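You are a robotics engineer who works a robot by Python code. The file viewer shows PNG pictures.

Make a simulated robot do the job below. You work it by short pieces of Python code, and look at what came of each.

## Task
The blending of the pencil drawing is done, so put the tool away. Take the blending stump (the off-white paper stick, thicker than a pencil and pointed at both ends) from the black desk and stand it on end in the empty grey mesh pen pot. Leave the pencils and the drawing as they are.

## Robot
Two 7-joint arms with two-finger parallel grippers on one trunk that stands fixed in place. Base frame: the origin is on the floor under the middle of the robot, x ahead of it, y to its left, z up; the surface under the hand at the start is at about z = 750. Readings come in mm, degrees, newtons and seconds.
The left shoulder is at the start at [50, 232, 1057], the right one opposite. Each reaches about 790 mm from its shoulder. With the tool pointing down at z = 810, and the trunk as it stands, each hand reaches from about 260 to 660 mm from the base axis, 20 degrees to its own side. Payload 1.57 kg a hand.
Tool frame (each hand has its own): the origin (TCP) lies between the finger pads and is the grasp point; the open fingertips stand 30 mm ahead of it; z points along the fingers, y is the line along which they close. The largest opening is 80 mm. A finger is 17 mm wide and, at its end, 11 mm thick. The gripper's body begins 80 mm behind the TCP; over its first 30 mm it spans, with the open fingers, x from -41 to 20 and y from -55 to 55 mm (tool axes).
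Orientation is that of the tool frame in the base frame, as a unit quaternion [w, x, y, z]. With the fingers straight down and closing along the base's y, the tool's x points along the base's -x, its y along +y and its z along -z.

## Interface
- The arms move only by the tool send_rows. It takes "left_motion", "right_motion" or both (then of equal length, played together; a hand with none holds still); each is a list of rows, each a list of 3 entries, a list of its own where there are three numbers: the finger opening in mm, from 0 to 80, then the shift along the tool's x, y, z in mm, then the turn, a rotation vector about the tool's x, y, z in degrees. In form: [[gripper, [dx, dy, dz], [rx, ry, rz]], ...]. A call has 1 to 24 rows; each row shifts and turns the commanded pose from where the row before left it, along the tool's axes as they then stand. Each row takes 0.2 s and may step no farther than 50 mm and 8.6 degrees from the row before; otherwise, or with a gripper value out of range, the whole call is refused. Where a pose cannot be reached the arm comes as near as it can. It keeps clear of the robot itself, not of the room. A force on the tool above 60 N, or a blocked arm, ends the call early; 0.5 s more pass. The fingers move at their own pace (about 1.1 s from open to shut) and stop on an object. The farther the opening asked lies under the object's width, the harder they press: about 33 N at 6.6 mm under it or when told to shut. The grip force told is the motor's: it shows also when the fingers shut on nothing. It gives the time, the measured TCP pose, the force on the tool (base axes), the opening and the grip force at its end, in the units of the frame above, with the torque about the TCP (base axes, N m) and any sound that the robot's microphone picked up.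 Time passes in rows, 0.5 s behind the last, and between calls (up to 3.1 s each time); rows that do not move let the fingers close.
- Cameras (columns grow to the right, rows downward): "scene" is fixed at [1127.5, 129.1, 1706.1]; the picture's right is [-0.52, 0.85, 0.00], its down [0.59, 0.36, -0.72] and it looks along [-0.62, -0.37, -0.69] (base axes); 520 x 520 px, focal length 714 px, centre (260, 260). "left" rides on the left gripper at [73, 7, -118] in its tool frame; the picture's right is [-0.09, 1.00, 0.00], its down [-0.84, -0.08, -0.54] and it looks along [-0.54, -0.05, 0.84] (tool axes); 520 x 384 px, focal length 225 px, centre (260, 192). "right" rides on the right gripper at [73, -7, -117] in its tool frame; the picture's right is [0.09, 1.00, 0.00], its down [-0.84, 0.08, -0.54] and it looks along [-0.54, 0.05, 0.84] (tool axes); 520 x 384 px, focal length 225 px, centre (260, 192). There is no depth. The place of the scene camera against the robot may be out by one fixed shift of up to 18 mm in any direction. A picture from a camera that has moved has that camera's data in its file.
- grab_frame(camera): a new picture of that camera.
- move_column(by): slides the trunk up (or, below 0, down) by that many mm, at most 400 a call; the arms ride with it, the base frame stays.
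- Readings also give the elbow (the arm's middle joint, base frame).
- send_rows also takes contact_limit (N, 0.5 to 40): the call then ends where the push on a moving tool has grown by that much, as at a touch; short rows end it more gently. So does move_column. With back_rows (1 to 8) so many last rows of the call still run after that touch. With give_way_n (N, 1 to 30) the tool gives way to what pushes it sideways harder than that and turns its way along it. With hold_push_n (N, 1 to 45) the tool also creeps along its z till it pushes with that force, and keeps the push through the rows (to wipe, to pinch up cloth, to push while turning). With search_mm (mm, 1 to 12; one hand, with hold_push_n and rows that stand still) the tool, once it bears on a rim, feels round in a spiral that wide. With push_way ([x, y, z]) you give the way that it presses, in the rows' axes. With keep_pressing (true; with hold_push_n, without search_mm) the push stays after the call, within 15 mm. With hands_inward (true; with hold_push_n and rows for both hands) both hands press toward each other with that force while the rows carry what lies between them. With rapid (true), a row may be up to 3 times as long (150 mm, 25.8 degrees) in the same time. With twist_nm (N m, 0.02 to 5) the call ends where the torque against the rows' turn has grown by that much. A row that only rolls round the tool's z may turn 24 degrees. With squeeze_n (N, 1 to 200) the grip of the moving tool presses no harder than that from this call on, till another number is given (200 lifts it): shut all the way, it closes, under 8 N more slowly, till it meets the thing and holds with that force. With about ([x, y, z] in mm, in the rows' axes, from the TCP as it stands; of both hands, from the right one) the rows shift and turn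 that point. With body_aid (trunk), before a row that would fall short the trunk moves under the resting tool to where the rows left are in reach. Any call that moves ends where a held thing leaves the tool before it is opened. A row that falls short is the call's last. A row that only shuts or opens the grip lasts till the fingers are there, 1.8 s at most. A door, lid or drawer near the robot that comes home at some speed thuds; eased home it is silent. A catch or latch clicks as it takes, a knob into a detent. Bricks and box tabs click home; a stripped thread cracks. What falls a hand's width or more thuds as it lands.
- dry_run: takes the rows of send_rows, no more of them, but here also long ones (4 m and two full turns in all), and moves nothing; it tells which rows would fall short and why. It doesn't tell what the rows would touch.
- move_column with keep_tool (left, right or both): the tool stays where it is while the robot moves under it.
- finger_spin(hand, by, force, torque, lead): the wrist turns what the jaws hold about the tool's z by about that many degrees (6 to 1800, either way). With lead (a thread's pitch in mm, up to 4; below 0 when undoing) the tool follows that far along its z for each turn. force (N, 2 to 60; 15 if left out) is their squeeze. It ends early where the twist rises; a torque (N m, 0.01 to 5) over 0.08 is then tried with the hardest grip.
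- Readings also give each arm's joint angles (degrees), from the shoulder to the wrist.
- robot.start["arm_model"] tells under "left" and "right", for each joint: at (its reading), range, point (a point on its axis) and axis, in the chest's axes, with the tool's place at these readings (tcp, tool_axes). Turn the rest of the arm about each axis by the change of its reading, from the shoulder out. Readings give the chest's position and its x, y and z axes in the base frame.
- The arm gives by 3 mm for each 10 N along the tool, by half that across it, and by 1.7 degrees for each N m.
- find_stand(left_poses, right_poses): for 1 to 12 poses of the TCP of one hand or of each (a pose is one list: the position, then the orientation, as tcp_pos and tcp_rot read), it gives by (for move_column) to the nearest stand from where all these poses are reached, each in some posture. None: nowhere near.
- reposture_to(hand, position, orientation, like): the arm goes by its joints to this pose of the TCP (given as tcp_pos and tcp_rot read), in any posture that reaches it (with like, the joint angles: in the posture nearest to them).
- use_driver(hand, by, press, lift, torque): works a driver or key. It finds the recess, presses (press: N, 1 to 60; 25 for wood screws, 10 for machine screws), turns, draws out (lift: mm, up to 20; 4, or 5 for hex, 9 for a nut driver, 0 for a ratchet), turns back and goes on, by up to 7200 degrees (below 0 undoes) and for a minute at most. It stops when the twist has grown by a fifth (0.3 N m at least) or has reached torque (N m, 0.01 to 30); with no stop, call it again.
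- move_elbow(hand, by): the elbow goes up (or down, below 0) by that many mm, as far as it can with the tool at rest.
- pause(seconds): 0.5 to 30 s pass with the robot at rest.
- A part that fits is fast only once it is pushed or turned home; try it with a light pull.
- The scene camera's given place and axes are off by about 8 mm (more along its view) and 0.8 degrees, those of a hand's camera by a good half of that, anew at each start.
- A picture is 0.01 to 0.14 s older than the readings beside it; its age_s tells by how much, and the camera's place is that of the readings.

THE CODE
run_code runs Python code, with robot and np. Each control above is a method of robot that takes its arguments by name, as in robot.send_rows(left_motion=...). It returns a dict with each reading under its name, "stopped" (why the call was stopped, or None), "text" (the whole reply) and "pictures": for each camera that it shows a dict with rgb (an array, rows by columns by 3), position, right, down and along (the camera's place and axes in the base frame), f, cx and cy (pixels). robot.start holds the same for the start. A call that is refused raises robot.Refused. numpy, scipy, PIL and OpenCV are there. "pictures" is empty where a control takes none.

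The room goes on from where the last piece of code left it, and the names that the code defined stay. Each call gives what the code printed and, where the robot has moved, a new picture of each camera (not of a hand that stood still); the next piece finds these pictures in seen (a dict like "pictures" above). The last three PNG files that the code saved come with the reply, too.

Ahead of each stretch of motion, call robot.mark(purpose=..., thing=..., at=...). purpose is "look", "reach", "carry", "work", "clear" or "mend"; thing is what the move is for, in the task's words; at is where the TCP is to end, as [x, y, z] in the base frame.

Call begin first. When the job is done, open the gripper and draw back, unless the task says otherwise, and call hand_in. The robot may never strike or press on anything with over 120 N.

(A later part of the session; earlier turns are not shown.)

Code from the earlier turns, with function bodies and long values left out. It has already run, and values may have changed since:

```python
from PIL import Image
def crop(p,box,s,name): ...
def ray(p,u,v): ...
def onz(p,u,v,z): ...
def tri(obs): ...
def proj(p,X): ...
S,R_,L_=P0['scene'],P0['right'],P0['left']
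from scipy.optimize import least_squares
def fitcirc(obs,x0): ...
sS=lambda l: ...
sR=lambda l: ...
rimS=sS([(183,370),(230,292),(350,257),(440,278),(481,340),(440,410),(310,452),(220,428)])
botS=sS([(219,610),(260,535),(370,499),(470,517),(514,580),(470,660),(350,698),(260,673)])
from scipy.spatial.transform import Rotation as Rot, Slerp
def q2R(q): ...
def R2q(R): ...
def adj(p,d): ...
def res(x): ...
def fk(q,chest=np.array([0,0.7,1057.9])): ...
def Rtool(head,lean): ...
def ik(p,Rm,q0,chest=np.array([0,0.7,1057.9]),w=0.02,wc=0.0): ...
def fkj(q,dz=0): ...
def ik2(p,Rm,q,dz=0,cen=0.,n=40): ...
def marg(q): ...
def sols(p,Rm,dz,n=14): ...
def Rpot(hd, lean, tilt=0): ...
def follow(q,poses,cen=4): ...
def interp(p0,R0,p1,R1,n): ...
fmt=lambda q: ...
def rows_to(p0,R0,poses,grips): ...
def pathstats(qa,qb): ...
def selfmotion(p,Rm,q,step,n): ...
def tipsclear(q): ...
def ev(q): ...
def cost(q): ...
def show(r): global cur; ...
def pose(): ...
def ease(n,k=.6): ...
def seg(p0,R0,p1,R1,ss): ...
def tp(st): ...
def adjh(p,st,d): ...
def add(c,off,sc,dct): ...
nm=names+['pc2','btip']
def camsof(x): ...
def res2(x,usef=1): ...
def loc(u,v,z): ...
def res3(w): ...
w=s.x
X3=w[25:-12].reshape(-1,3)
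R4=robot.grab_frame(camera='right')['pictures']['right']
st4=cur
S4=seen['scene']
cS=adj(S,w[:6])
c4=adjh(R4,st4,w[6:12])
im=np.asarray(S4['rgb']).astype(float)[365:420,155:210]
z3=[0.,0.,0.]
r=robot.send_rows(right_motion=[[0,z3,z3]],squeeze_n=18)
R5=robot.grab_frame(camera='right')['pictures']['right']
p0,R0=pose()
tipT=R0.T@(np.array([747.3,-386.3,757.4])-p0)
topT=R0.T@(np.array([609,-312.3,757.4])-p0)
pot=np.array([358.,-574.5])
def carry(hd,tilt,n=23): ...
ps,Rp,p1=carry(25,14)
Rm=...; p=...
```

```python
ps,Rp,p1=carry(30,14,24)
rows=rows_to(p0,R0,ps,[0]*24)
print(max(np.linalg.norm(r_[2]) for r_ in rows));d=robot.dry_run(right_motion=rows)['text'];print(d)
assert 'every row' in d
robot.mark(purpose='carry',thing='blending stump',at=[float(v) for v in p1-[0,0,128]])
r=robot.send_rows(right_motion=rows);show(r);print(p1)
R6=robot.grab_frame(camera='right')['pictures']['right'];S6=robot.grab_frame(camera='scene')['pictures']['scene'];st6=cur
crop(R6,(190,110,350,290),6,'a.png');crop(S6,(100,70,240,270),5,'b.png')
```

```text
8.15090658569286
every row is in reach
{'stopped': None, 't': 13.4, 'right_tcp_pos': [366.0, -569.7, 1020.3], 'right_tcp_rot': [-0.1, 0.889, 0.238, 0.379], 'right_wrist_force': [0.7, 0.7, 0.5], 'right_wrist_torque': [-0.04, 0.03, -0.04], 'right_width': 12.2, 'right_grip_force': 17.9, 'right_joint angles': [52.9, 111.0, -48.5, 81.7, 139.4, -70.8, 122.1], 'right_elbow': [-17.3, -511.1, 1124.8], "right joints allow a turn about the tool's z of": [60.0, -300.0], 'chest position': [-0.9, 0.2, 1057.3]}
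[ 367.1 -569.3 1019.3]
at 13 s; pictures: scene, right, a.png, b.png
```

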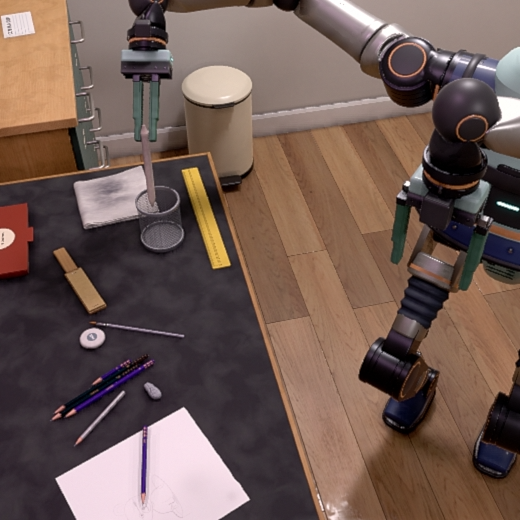

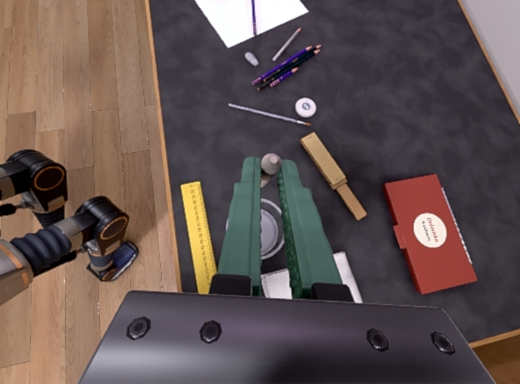

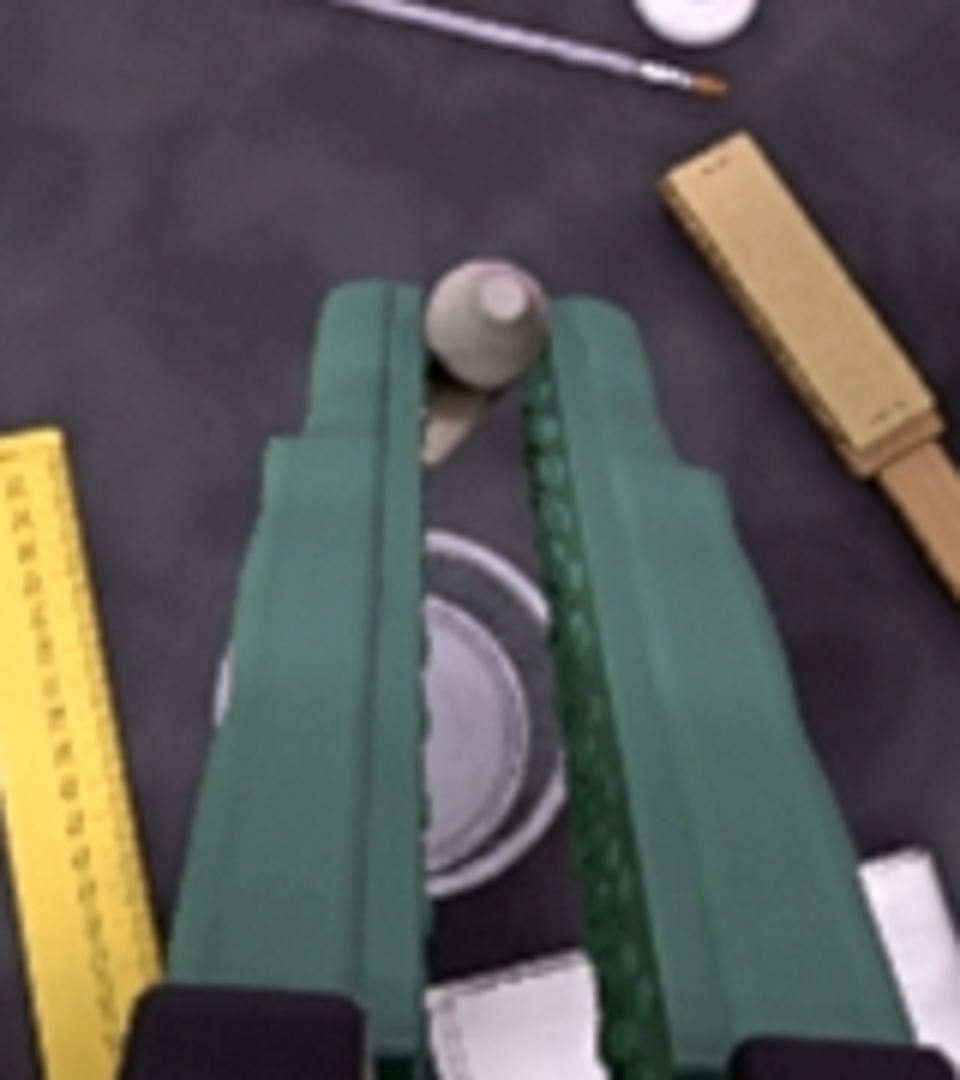

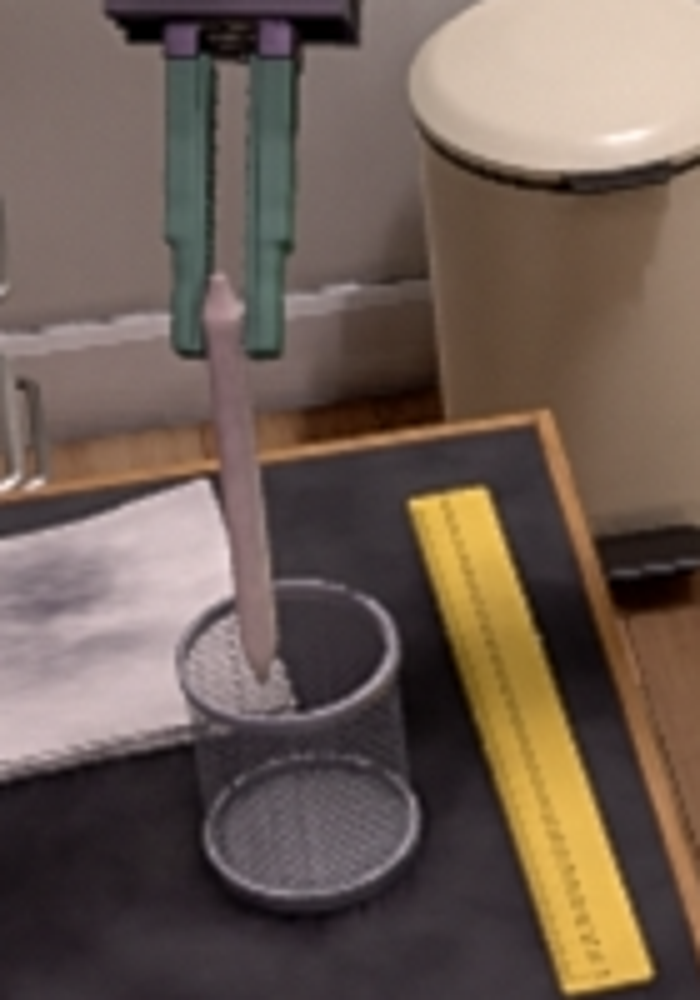

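```python
p,Rm=pose();c6=adjh(R6,st6,w[6:12])
sH=lambda l:[(190+a/6,110+b/6) for a,b in l]
s6=lambda l:[(100+a/5,70+b/5) for a,b in l]
rimH=sH([(432,542),(490,562),(540,605),(558,790),(500,856),(435,887),(224,700)])
botH=sH([(432,600),(490,637),(526,720),(505,810),(440,868)])
print('rim hand only',[fitcirc([(c6,rimH)],[358,-574,846.5,40])[0]])
for z_,uv in((846,rimH),(758,botH)):
    Pq=np.array([onz(c6,u,v,z_)[:2] for u,v in uv]);r_=least_squares(lambda c:np.linalg.norm(Pq-c[:2],axis=1)-c[2],[358,-574,40]);print(z_,r_.x,np.std(r_.fun).round(2))
print('rim S+H',fitcirc([(c6,rimH),(cS,rimS)],[358,-574,846,40]),fitcirc([(c6,botH),(cS,botS)],[358,-574,758,40]))
top=tri([(c6,*sH([(503,299)])[0]),(cS,*s6([(220,274)])[0])]);print('top',top,Rm.T@(top[0]-p))
tip=tri([(c6,*sH([(424,462)])[0]),(cS,*s6([(263,683)])[0])]);print('tip',tip,Rm.T@(tip[0]-p),np.linalg.norm(tip[0]-top[0]))
# scene rays cut with the fingers' middle plane are ill-conditioned; use hand rays + length
print('scene check of fingertips',[(proj(cS,p+Rm@X_)-[100,70])*5 for X_ in([-8.5,18,30],[-8.5,-18,30],[8.5,18,30],[8.5,-18,30])])
print('ruler',onz(c6,190+62/6,110+428/6,752),X3[nm.index('r1')],'btip',onz(c6,190+728/6,110+90/6,753),X3[nm.index('btip')])
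crop(R6,(245,145,295,205),16,'a.png')
```

```text
rim hand only [array([ 330.8, -575.3, 1153.7,    0. ])]
846 [ 359.8 -574.6   39.6] 0.33
758 [ 360.1 -574.6   41. ] 0.18
rim S+H (array([ 358.7, -573.7,  848.6,   39.7]), np.float64(0.7533481972012837)) (array([ 358.8, -573.2,  761.1,   41.2]), np.float64(0.7230955742168427))
top (array([ 379.8, -560.6, 1031.8]), [1.0, 1.0]) [19.7 -1.   3.9]
tip (array([ 401.9, -548.5,  875.9]), [1.6, 1.6]) [-75.2  -0.8 130.1] 157.93503395609602
scene check of fingertips [array([175. , 367.8]), array([280.9, 369.3]), array([164.8, 358.3]), array([272.2, 359.8])]
ruler [ 381.  -441.3  752. ] [ 377.7 -441.2  751.9] btip [ 600.7 -551.   753. ] [ 596.7 -551.5  753.3]
at 13 s; pictures: a.png
```

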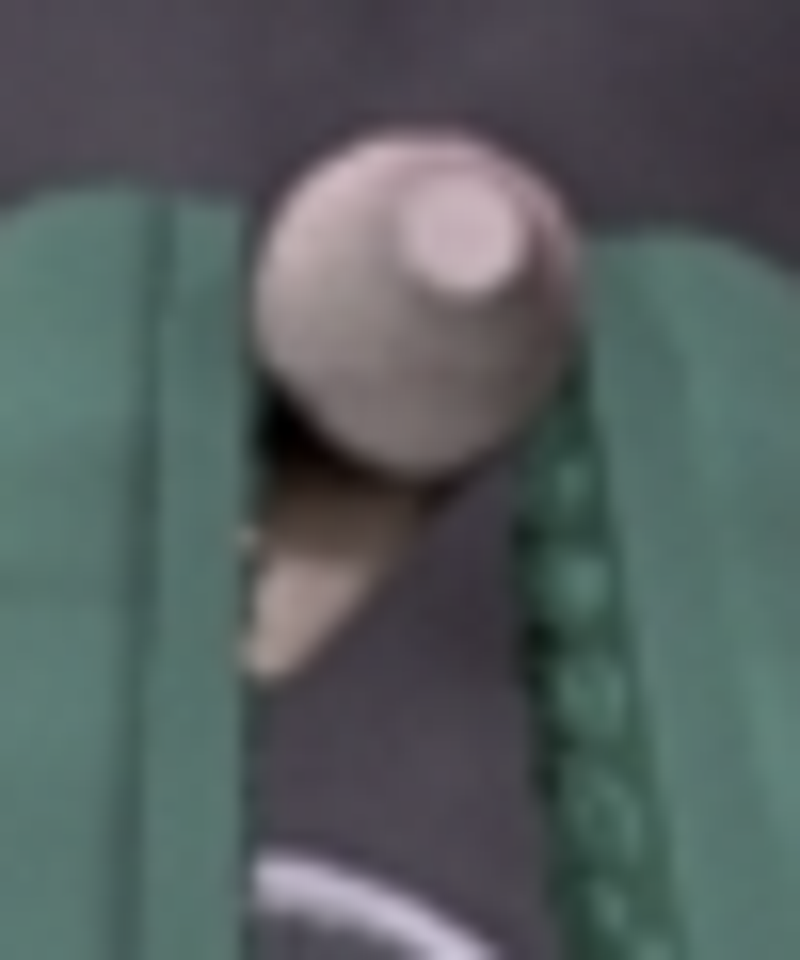

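```python
p0,R0=pose();tip0=tip[0].copy();pot=np.array([359.5,-574.3])
u=np.r_[(tip[0]-top[0])[:2],0];u/=np.linalg.norm(u);print(u*100)
way=[(41,875.5),(27,873),(12,866),(1,852),(-5,831),(-7.5,808),(-9,788),(-10,775),(-10.3,770)]
ps=[(p0+(np.r_[pot,z_]+a*u-tip0),R0) for a,z_ in way]
rows=rows_to(p0,R0,ps,[0]*len(ps));d=robot.dry_run(right_motion=rows)['text'];print(d);assert 'every row' in d
robot.mark(purpose='carry',thing='blending stump',at=[float(v) for v in ps[-1][0]-[0,0,15]])
r=robot.send_rows(right_motion=rows);show(r);print(ps[-1][0])
R7=robot.grab_frame(camera='right')['pictures']['right'];S7=robot.grab_frame(camera='scene')['pictures']['scene'];st7=cur
crop(R7,(190,120,350,280),6,'a.png');crop(S7,(110,130,220,270),7,'b.png')
```

```text
[87.9 47.7  0. ]
every row is in reach
{'stopped': None, 't': 15.6, 'right_tcp_pos': [315.3, -598.4, 915.1], 'right_tcp_rot': [-0.1, 0.889, 0.239, 0.378], 'right_wrist_force': [0.3, 0.6, 0.3], 'right_wrist_torque': [-0.02, 0.04, -0.02], 'right_width': 12.2, 'right_grip_force': 18.4, 'right_joint angles': [65.0, 114.8, -78.1, 82.7, 146.9, -63.2, 103.1], 'right_elbow': [-44.5, -509.4, 1104.0], "right joints allow a turn about the tool's z of": [80.0, -290.0], 'chest position': [-0.3, -0.5, 1055.5]}
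[ 314.5 -600.4  914.4]
at 16 s; pictures: scene, right, a.png, b.png
```

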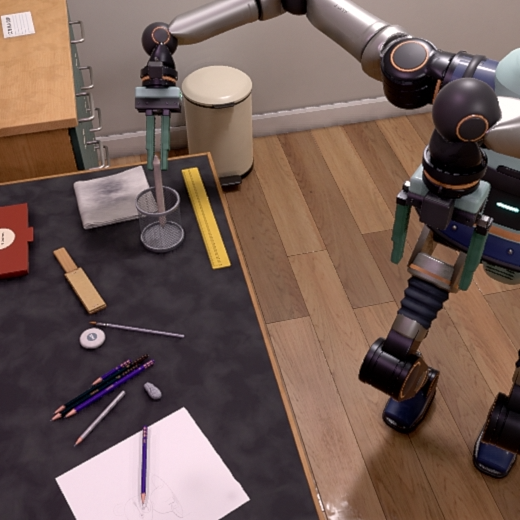

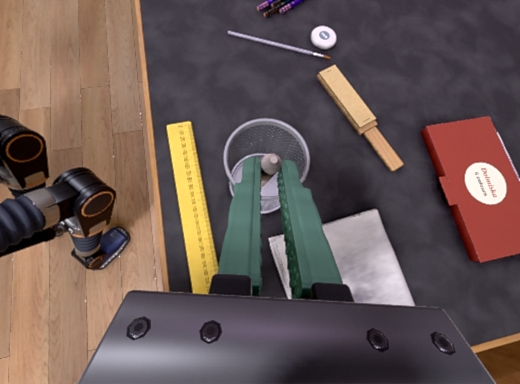

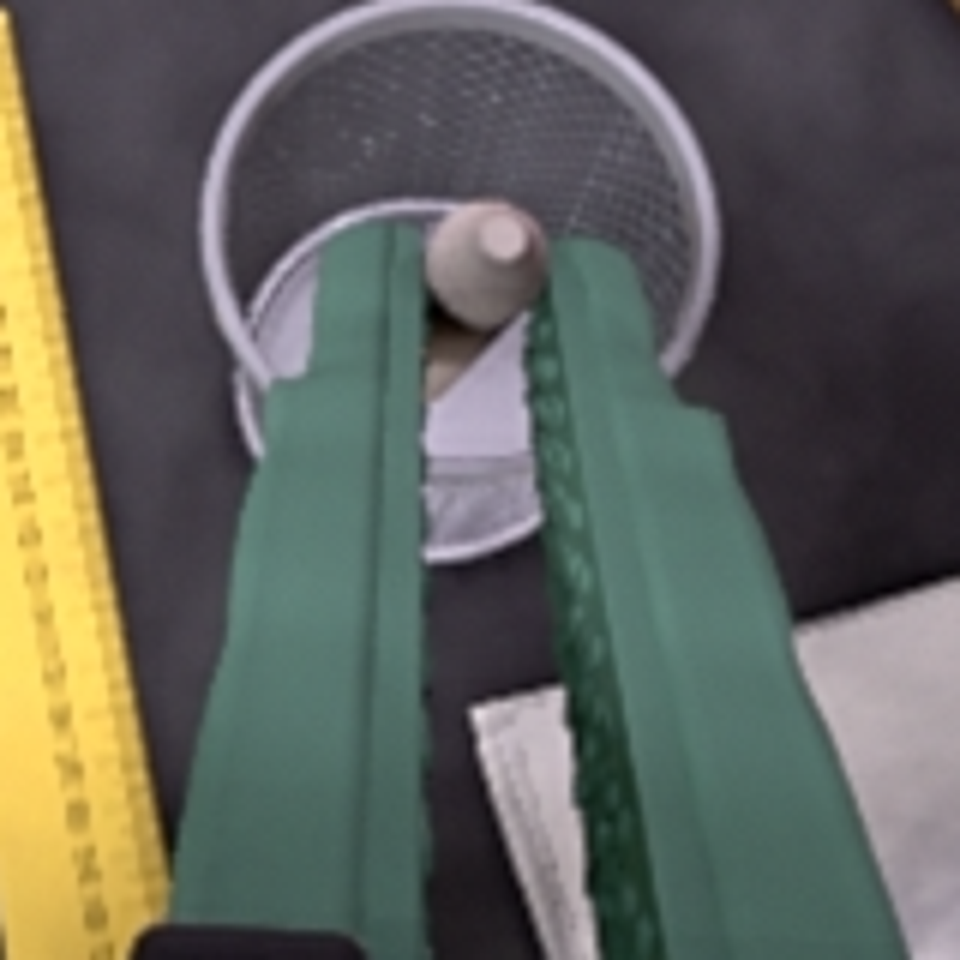

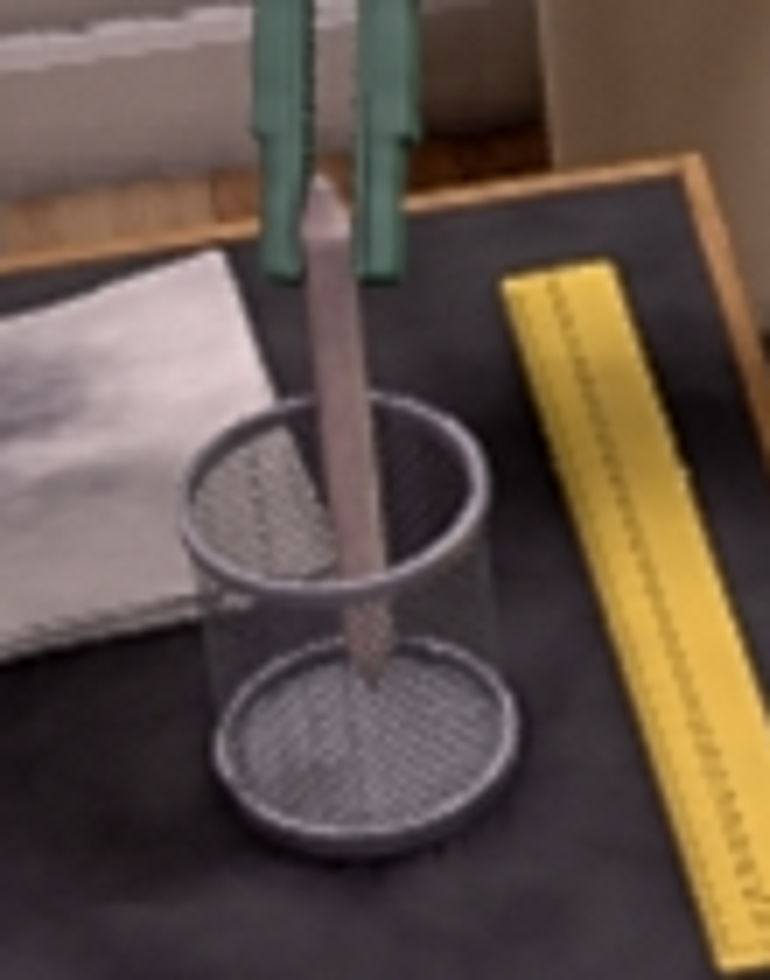

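```python
p0,R0=pose();c7=adjh(R7,st7,w[6:12])
rim7=[(190+a/6,120+b/6) for a,b in[(210,220),(255,90),(340,22),(450,0),(580,30),(670,115),(710,240),(680,350),(255,372),(480,465)]]
Pq=np.array([onz(c7,a,b,846.5)[:2] for a,b in rim7]);r_=least_squares(lambda c:np.linalg.norm(Pq-c[:2],axis=1)-c[2],[358,-574,40]);print(r_.x,np.std(r_.fun))
tipT=np.array([-75.2,-.8,130.1]);tn=p0+R0@tipT;print('tip',tn,'offset',(tn[:2]-r_.x[:2])@u[:2],np.cross(u[:2],tn[:2]-r_.x[:2]))
pe=p0+[0,0,-22]-1.5*u
r=robot.send_rows(right_motion=rows_to(p0,R0,seg(p0,R0,pe,R0,[.2,.4,.52,.62,.7,.78,.86,.93,1]),[0]*9),contact_limit=2);show(r);print(r['text'][:400])
p,Rm=pose();print('tip',p+Rm@tipT)
R8=robot.grab_frame(camera='right')['pictures']['right'];S8=robot.grab_frame(camera='scene')['pictures']['scene'];st8=cur
crop(R8,(190,100,350,260),6,'a.png');crop(S8,(110,130,220,270),7,'b.png')
```

```text
[ 359.8 -573.9   40.1] 0.34780504988266214
tip [ 351.  -577.3  770.6] offset -9.417131315349025 1.1872513014013553
{'stopped': "stopped in row 8 (right hand): the force on the tool changed by as much as was asked; the commanded pose now lies on the row's line, as far along as the tool got", 't': 17.7, 'right_tcp_pos': [314.0, -600.0, 898.2], 'right_tcp_rot': [-0.1, 0.889, 0.239, 0.378], 'right_wrist_force': [-0.9, -0.2, -0.2], 'right_wrist_torque': [-0.01, -0.02, 0.01], 'right_width': 12.2, 'right_grip_force': 17.7, 'right_joint angles': [65.7, 114.3, -81.5, 82.6, 148.0, -61.4, 100.5], 'right_elbow': [-43.7, -509.2, 1103.2], "right joints allow a turn about the tool's z of": [80.0, -290.0], 'chest position': [-0.3, -0.5, 1055.5]}
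t: 17.7
left_tcp_pos: [473.8, -22.9, 1075.1]
left_tcp_rot: [0.0, 0.0, 1.0, 0.0]
left_wrist_force: [-0.1, -0.4, -0.1]
left_wrist_torque: [0.01, -0.01, 0.04]
left_width: 79.9
left_grip_force: 0.0
left_joint angles: [115.0, -4.3, -82.6, 48.5, -74.0, 110.1, -122.7]
left_elbow: [312.4, 189.5, 1182.8]
right_tcp_pos: [314.0, -600.0, 898.2]
right_tcp_rot: [-0.1, 0.889, 0.239, 0.378]
right_wrist_force: [-0
tip [ 349.7 -578.9  753.7]
at 18 s; pictures: scene, right, a.png, b.png
```

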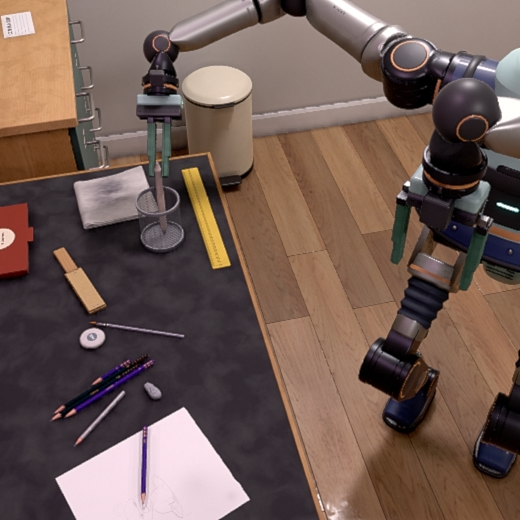

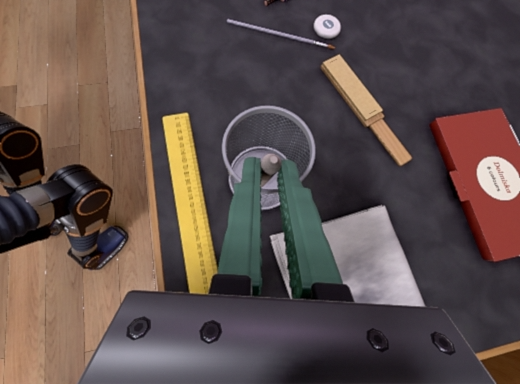

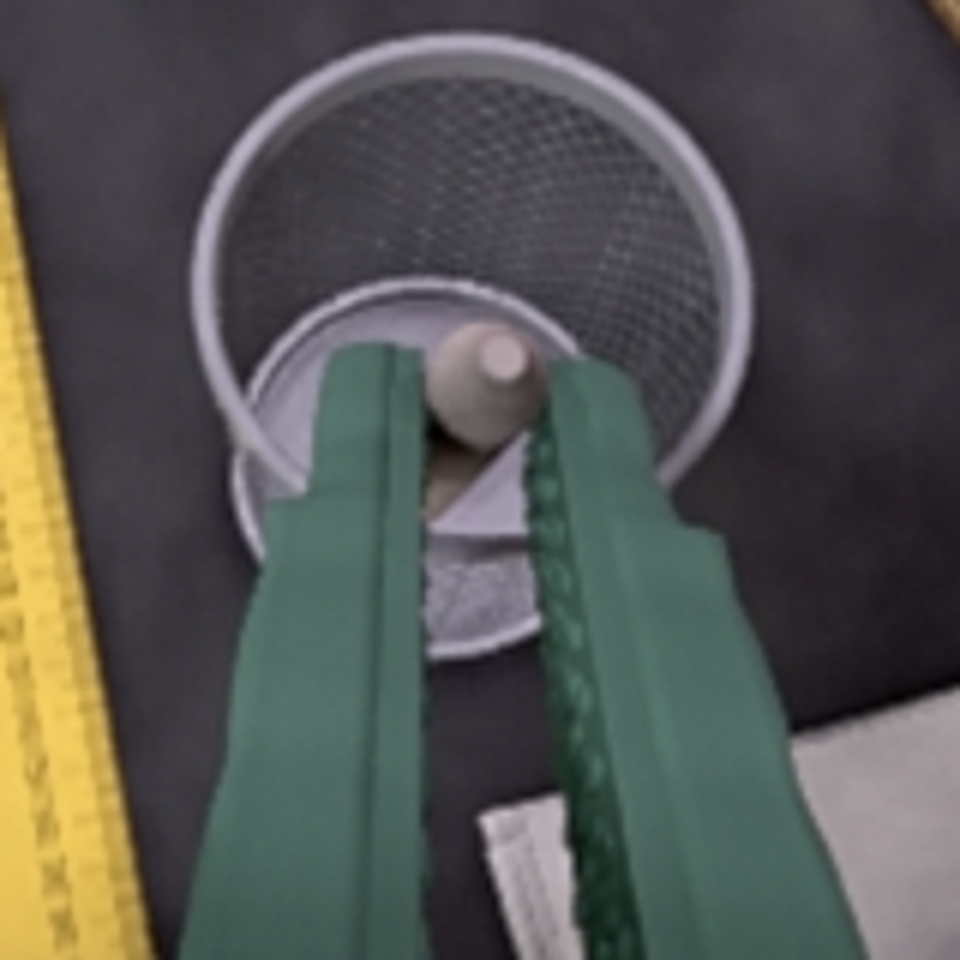

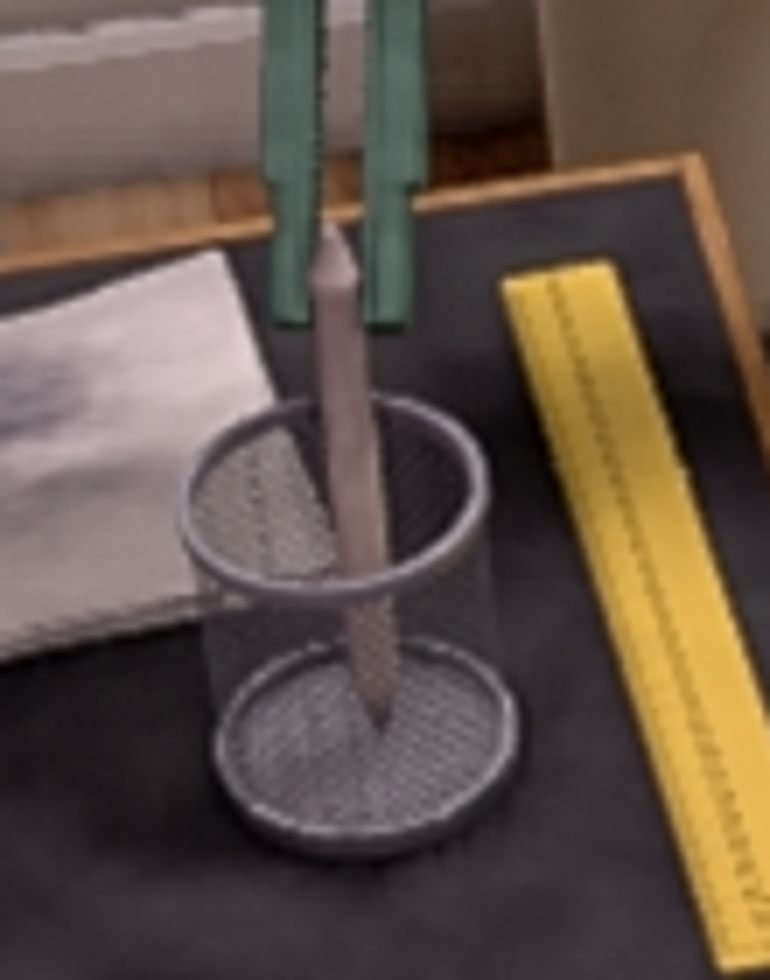

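```python
p0,R0=pose()
pe=p0-55*R0[:,2]+[0,0,75]
rows=[[20,z3,z3],[30,z3,z3],[40,z3,z3]]+rows_to(p0,R0,seg(p0,R0,pe,R0,ease(7,.8)),[46,52,58,64,70,76,80])
d=robot.dry_run(right_motion=rows)['text'];print(d);assert 'every row' in d
robot.mark(purpose='clear',thing='blending stump',at=[float(v) for v in pe])
r=robot.send_rows(right_motion=rows);show(r);print([l for l in r['text'].split('\n') if 'sound' in l.lower() or 'heard' in l.lower()])
R9=robot.grab_frame(camera='right')['pictures']['right'];S9=robot.grab_frame(camera='scene')['pictures']['scene'];st9=cur
crop(R9,(190,110,350,270),6,'a.png');crop(S9,(110,130,220,270),7,'b.png')
Image.fromarray(np.hstack([np.asarray(S['rgb'])[140:520,0:300],np.asarray(S9['rgb'])[140:520,0:300]]).astype(np.uint8)).resize((1200,760),Image.BICUBIC).save('c.png')
```

```text
every row is in reach
{'stopped': None, 't': 20.9, 'right_tcp_pos': [279.6, -619.3, 1012.2], 'right_tcp_rot': [-0.099, 0.89, 0.237, 0.376], 'right_wrist_force': [-0.5, 0.2, 0.8], 'right_wrist_torque': [0.02, 0.01, 0.02], 'right_width': 80.0, 'right_grip_force': 0.1, 'right_joint angles': [61.6, 118.9, -62.0, 75.3, 145.3, -79.6, 108.7], 'right_elbow': [-56.2, -498.0, 1124.5], "right joints allow a turn about the tool's z of": [70.0, -290.0], 'chest position': [-0.3, -0.5, 1055.5]}
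[]
at 21 s; pictures: scene, right, a.png, b.png, c.png
```

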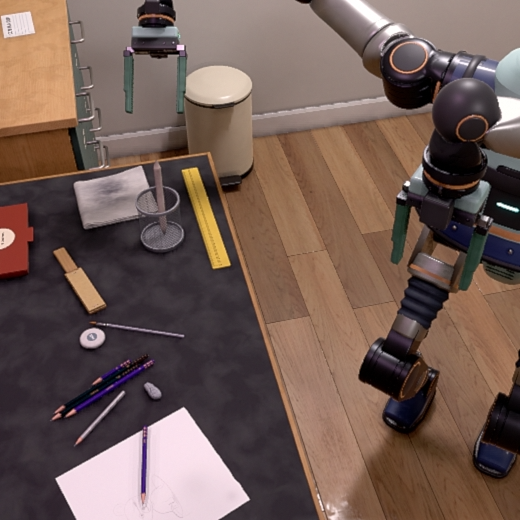

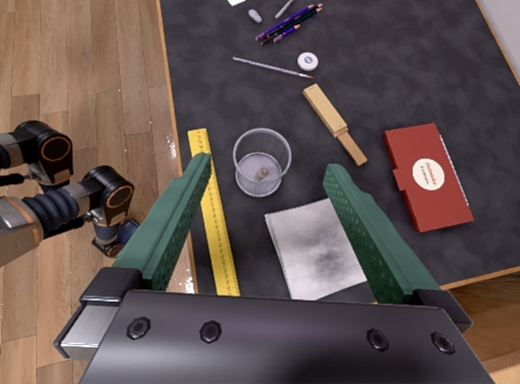

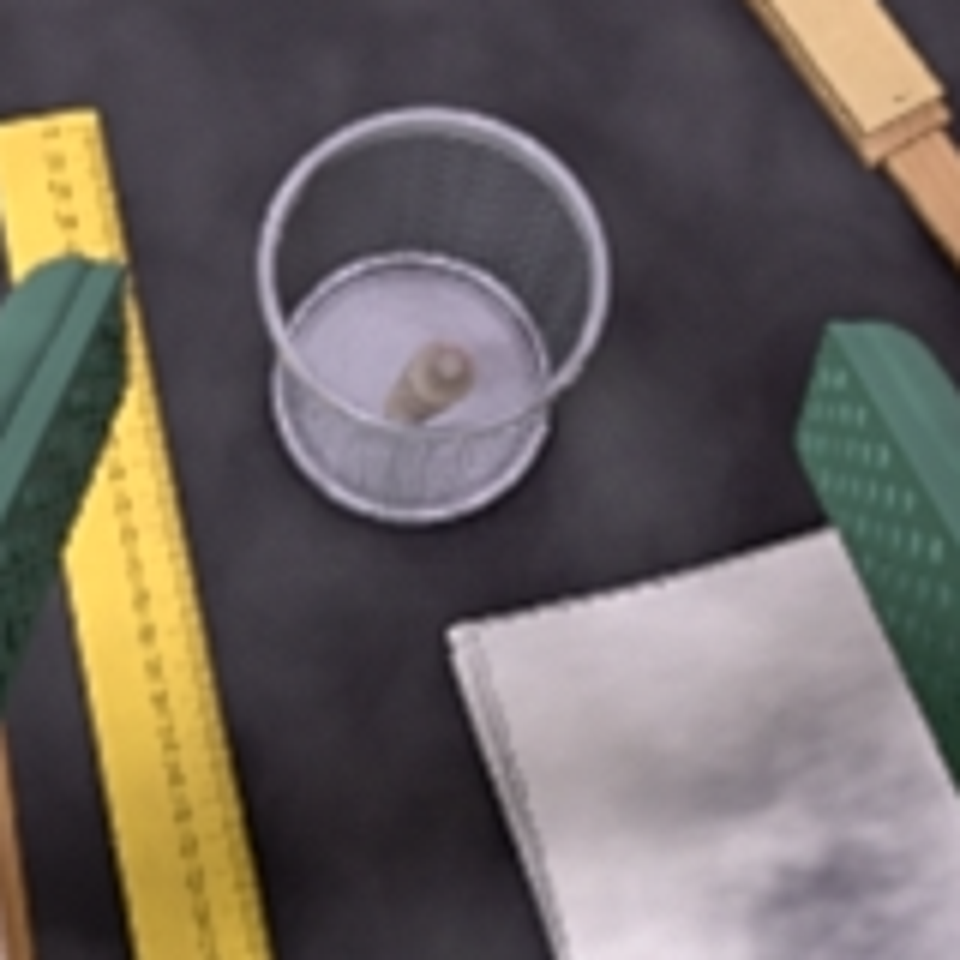

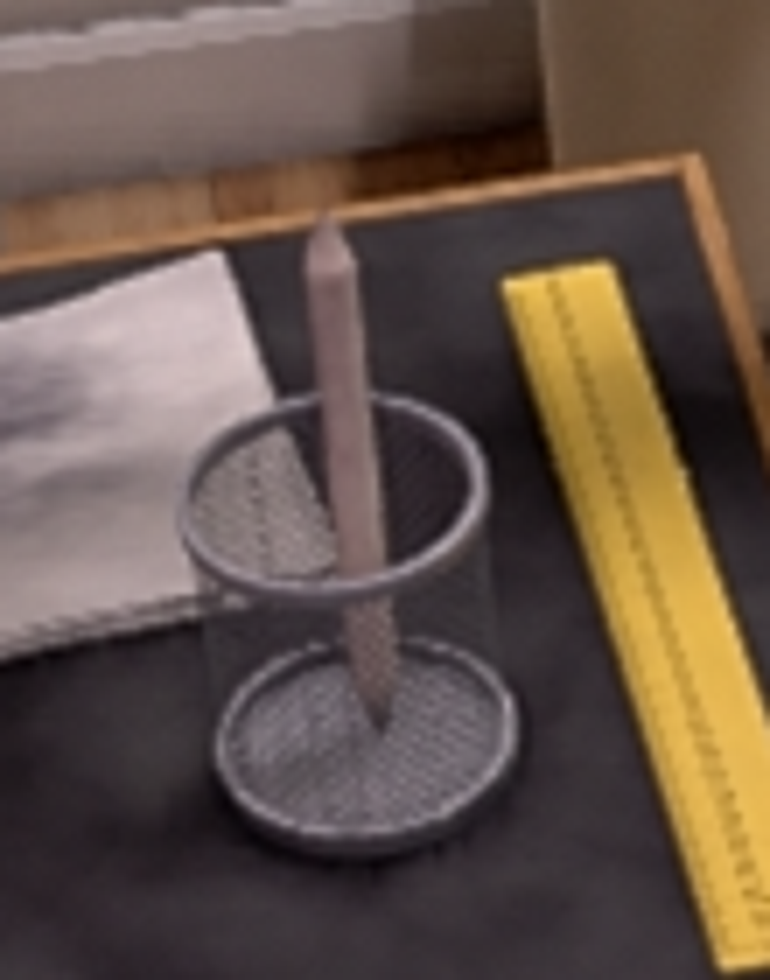

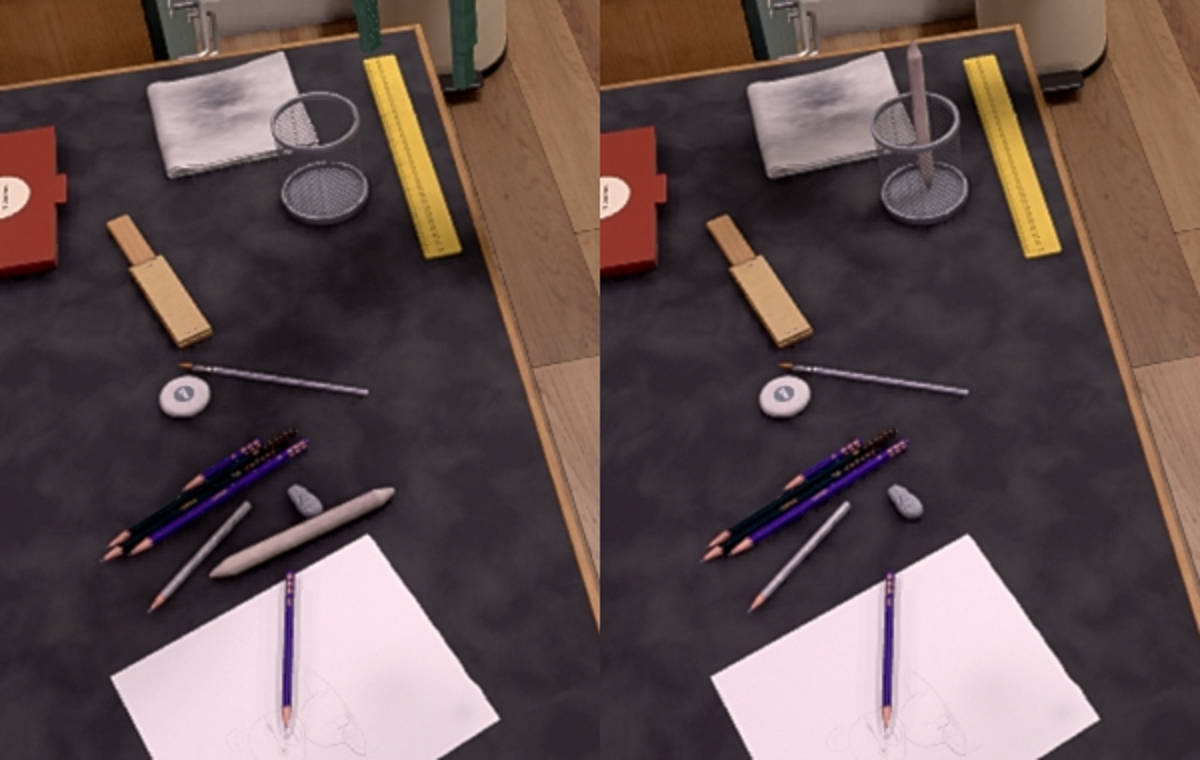

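```python
robot.pause(seconds=2)
Sf=robot.grab_frame(camera='scene')['pictures']['scene'];Rf=robot.grab_frame(camera='right')['pictures']['right']
Image.fromarray(np.hstack([np.asarray(S9['rgb'])[140:270,120:210],np.asarray(Sf['rgb'])[140:270,120:210]]).astype(np.uint8)).resize((1080,780),Image.BICUBIC).save('a.png')
c9=adjh(Rf,st9,w[6:12])
t_=tri([(c9,190+450/6,110+368/6),(cS,110+327/7,130+213/7)])[0];b_=tri([(c9,190+400/6,110+410/6),(cS,110+381/7,130+733/7)])[0]
print(t_,b_,'tilt',np.degrees(np.arccos((t_-b_)[2]/np.linalg.norm(t_-b_))))
```

```text
[ 321.2 -597.2  907.2] [ 351.9 -575.   755.6] tilt 14.013830088332895
at 23 s; pictures: scene, a.png
```

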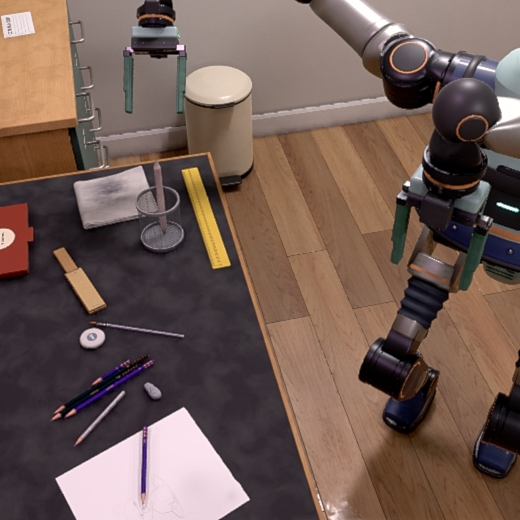

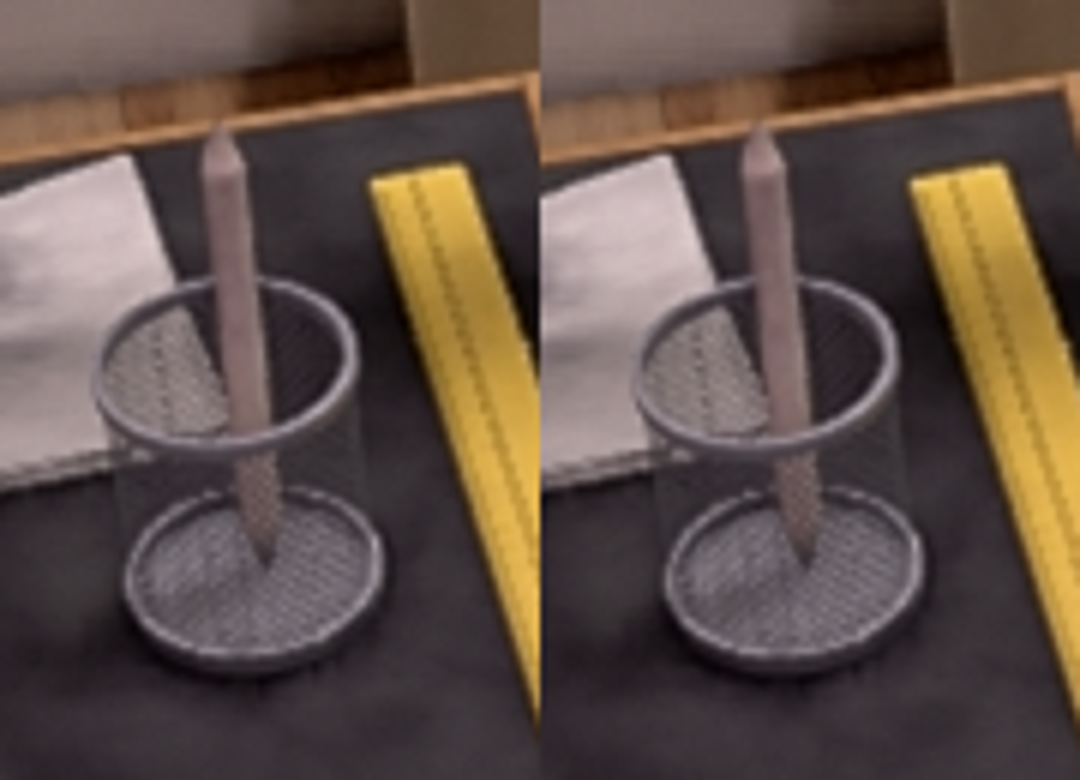

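Request:
hand_in()

```text
Handed in.
```

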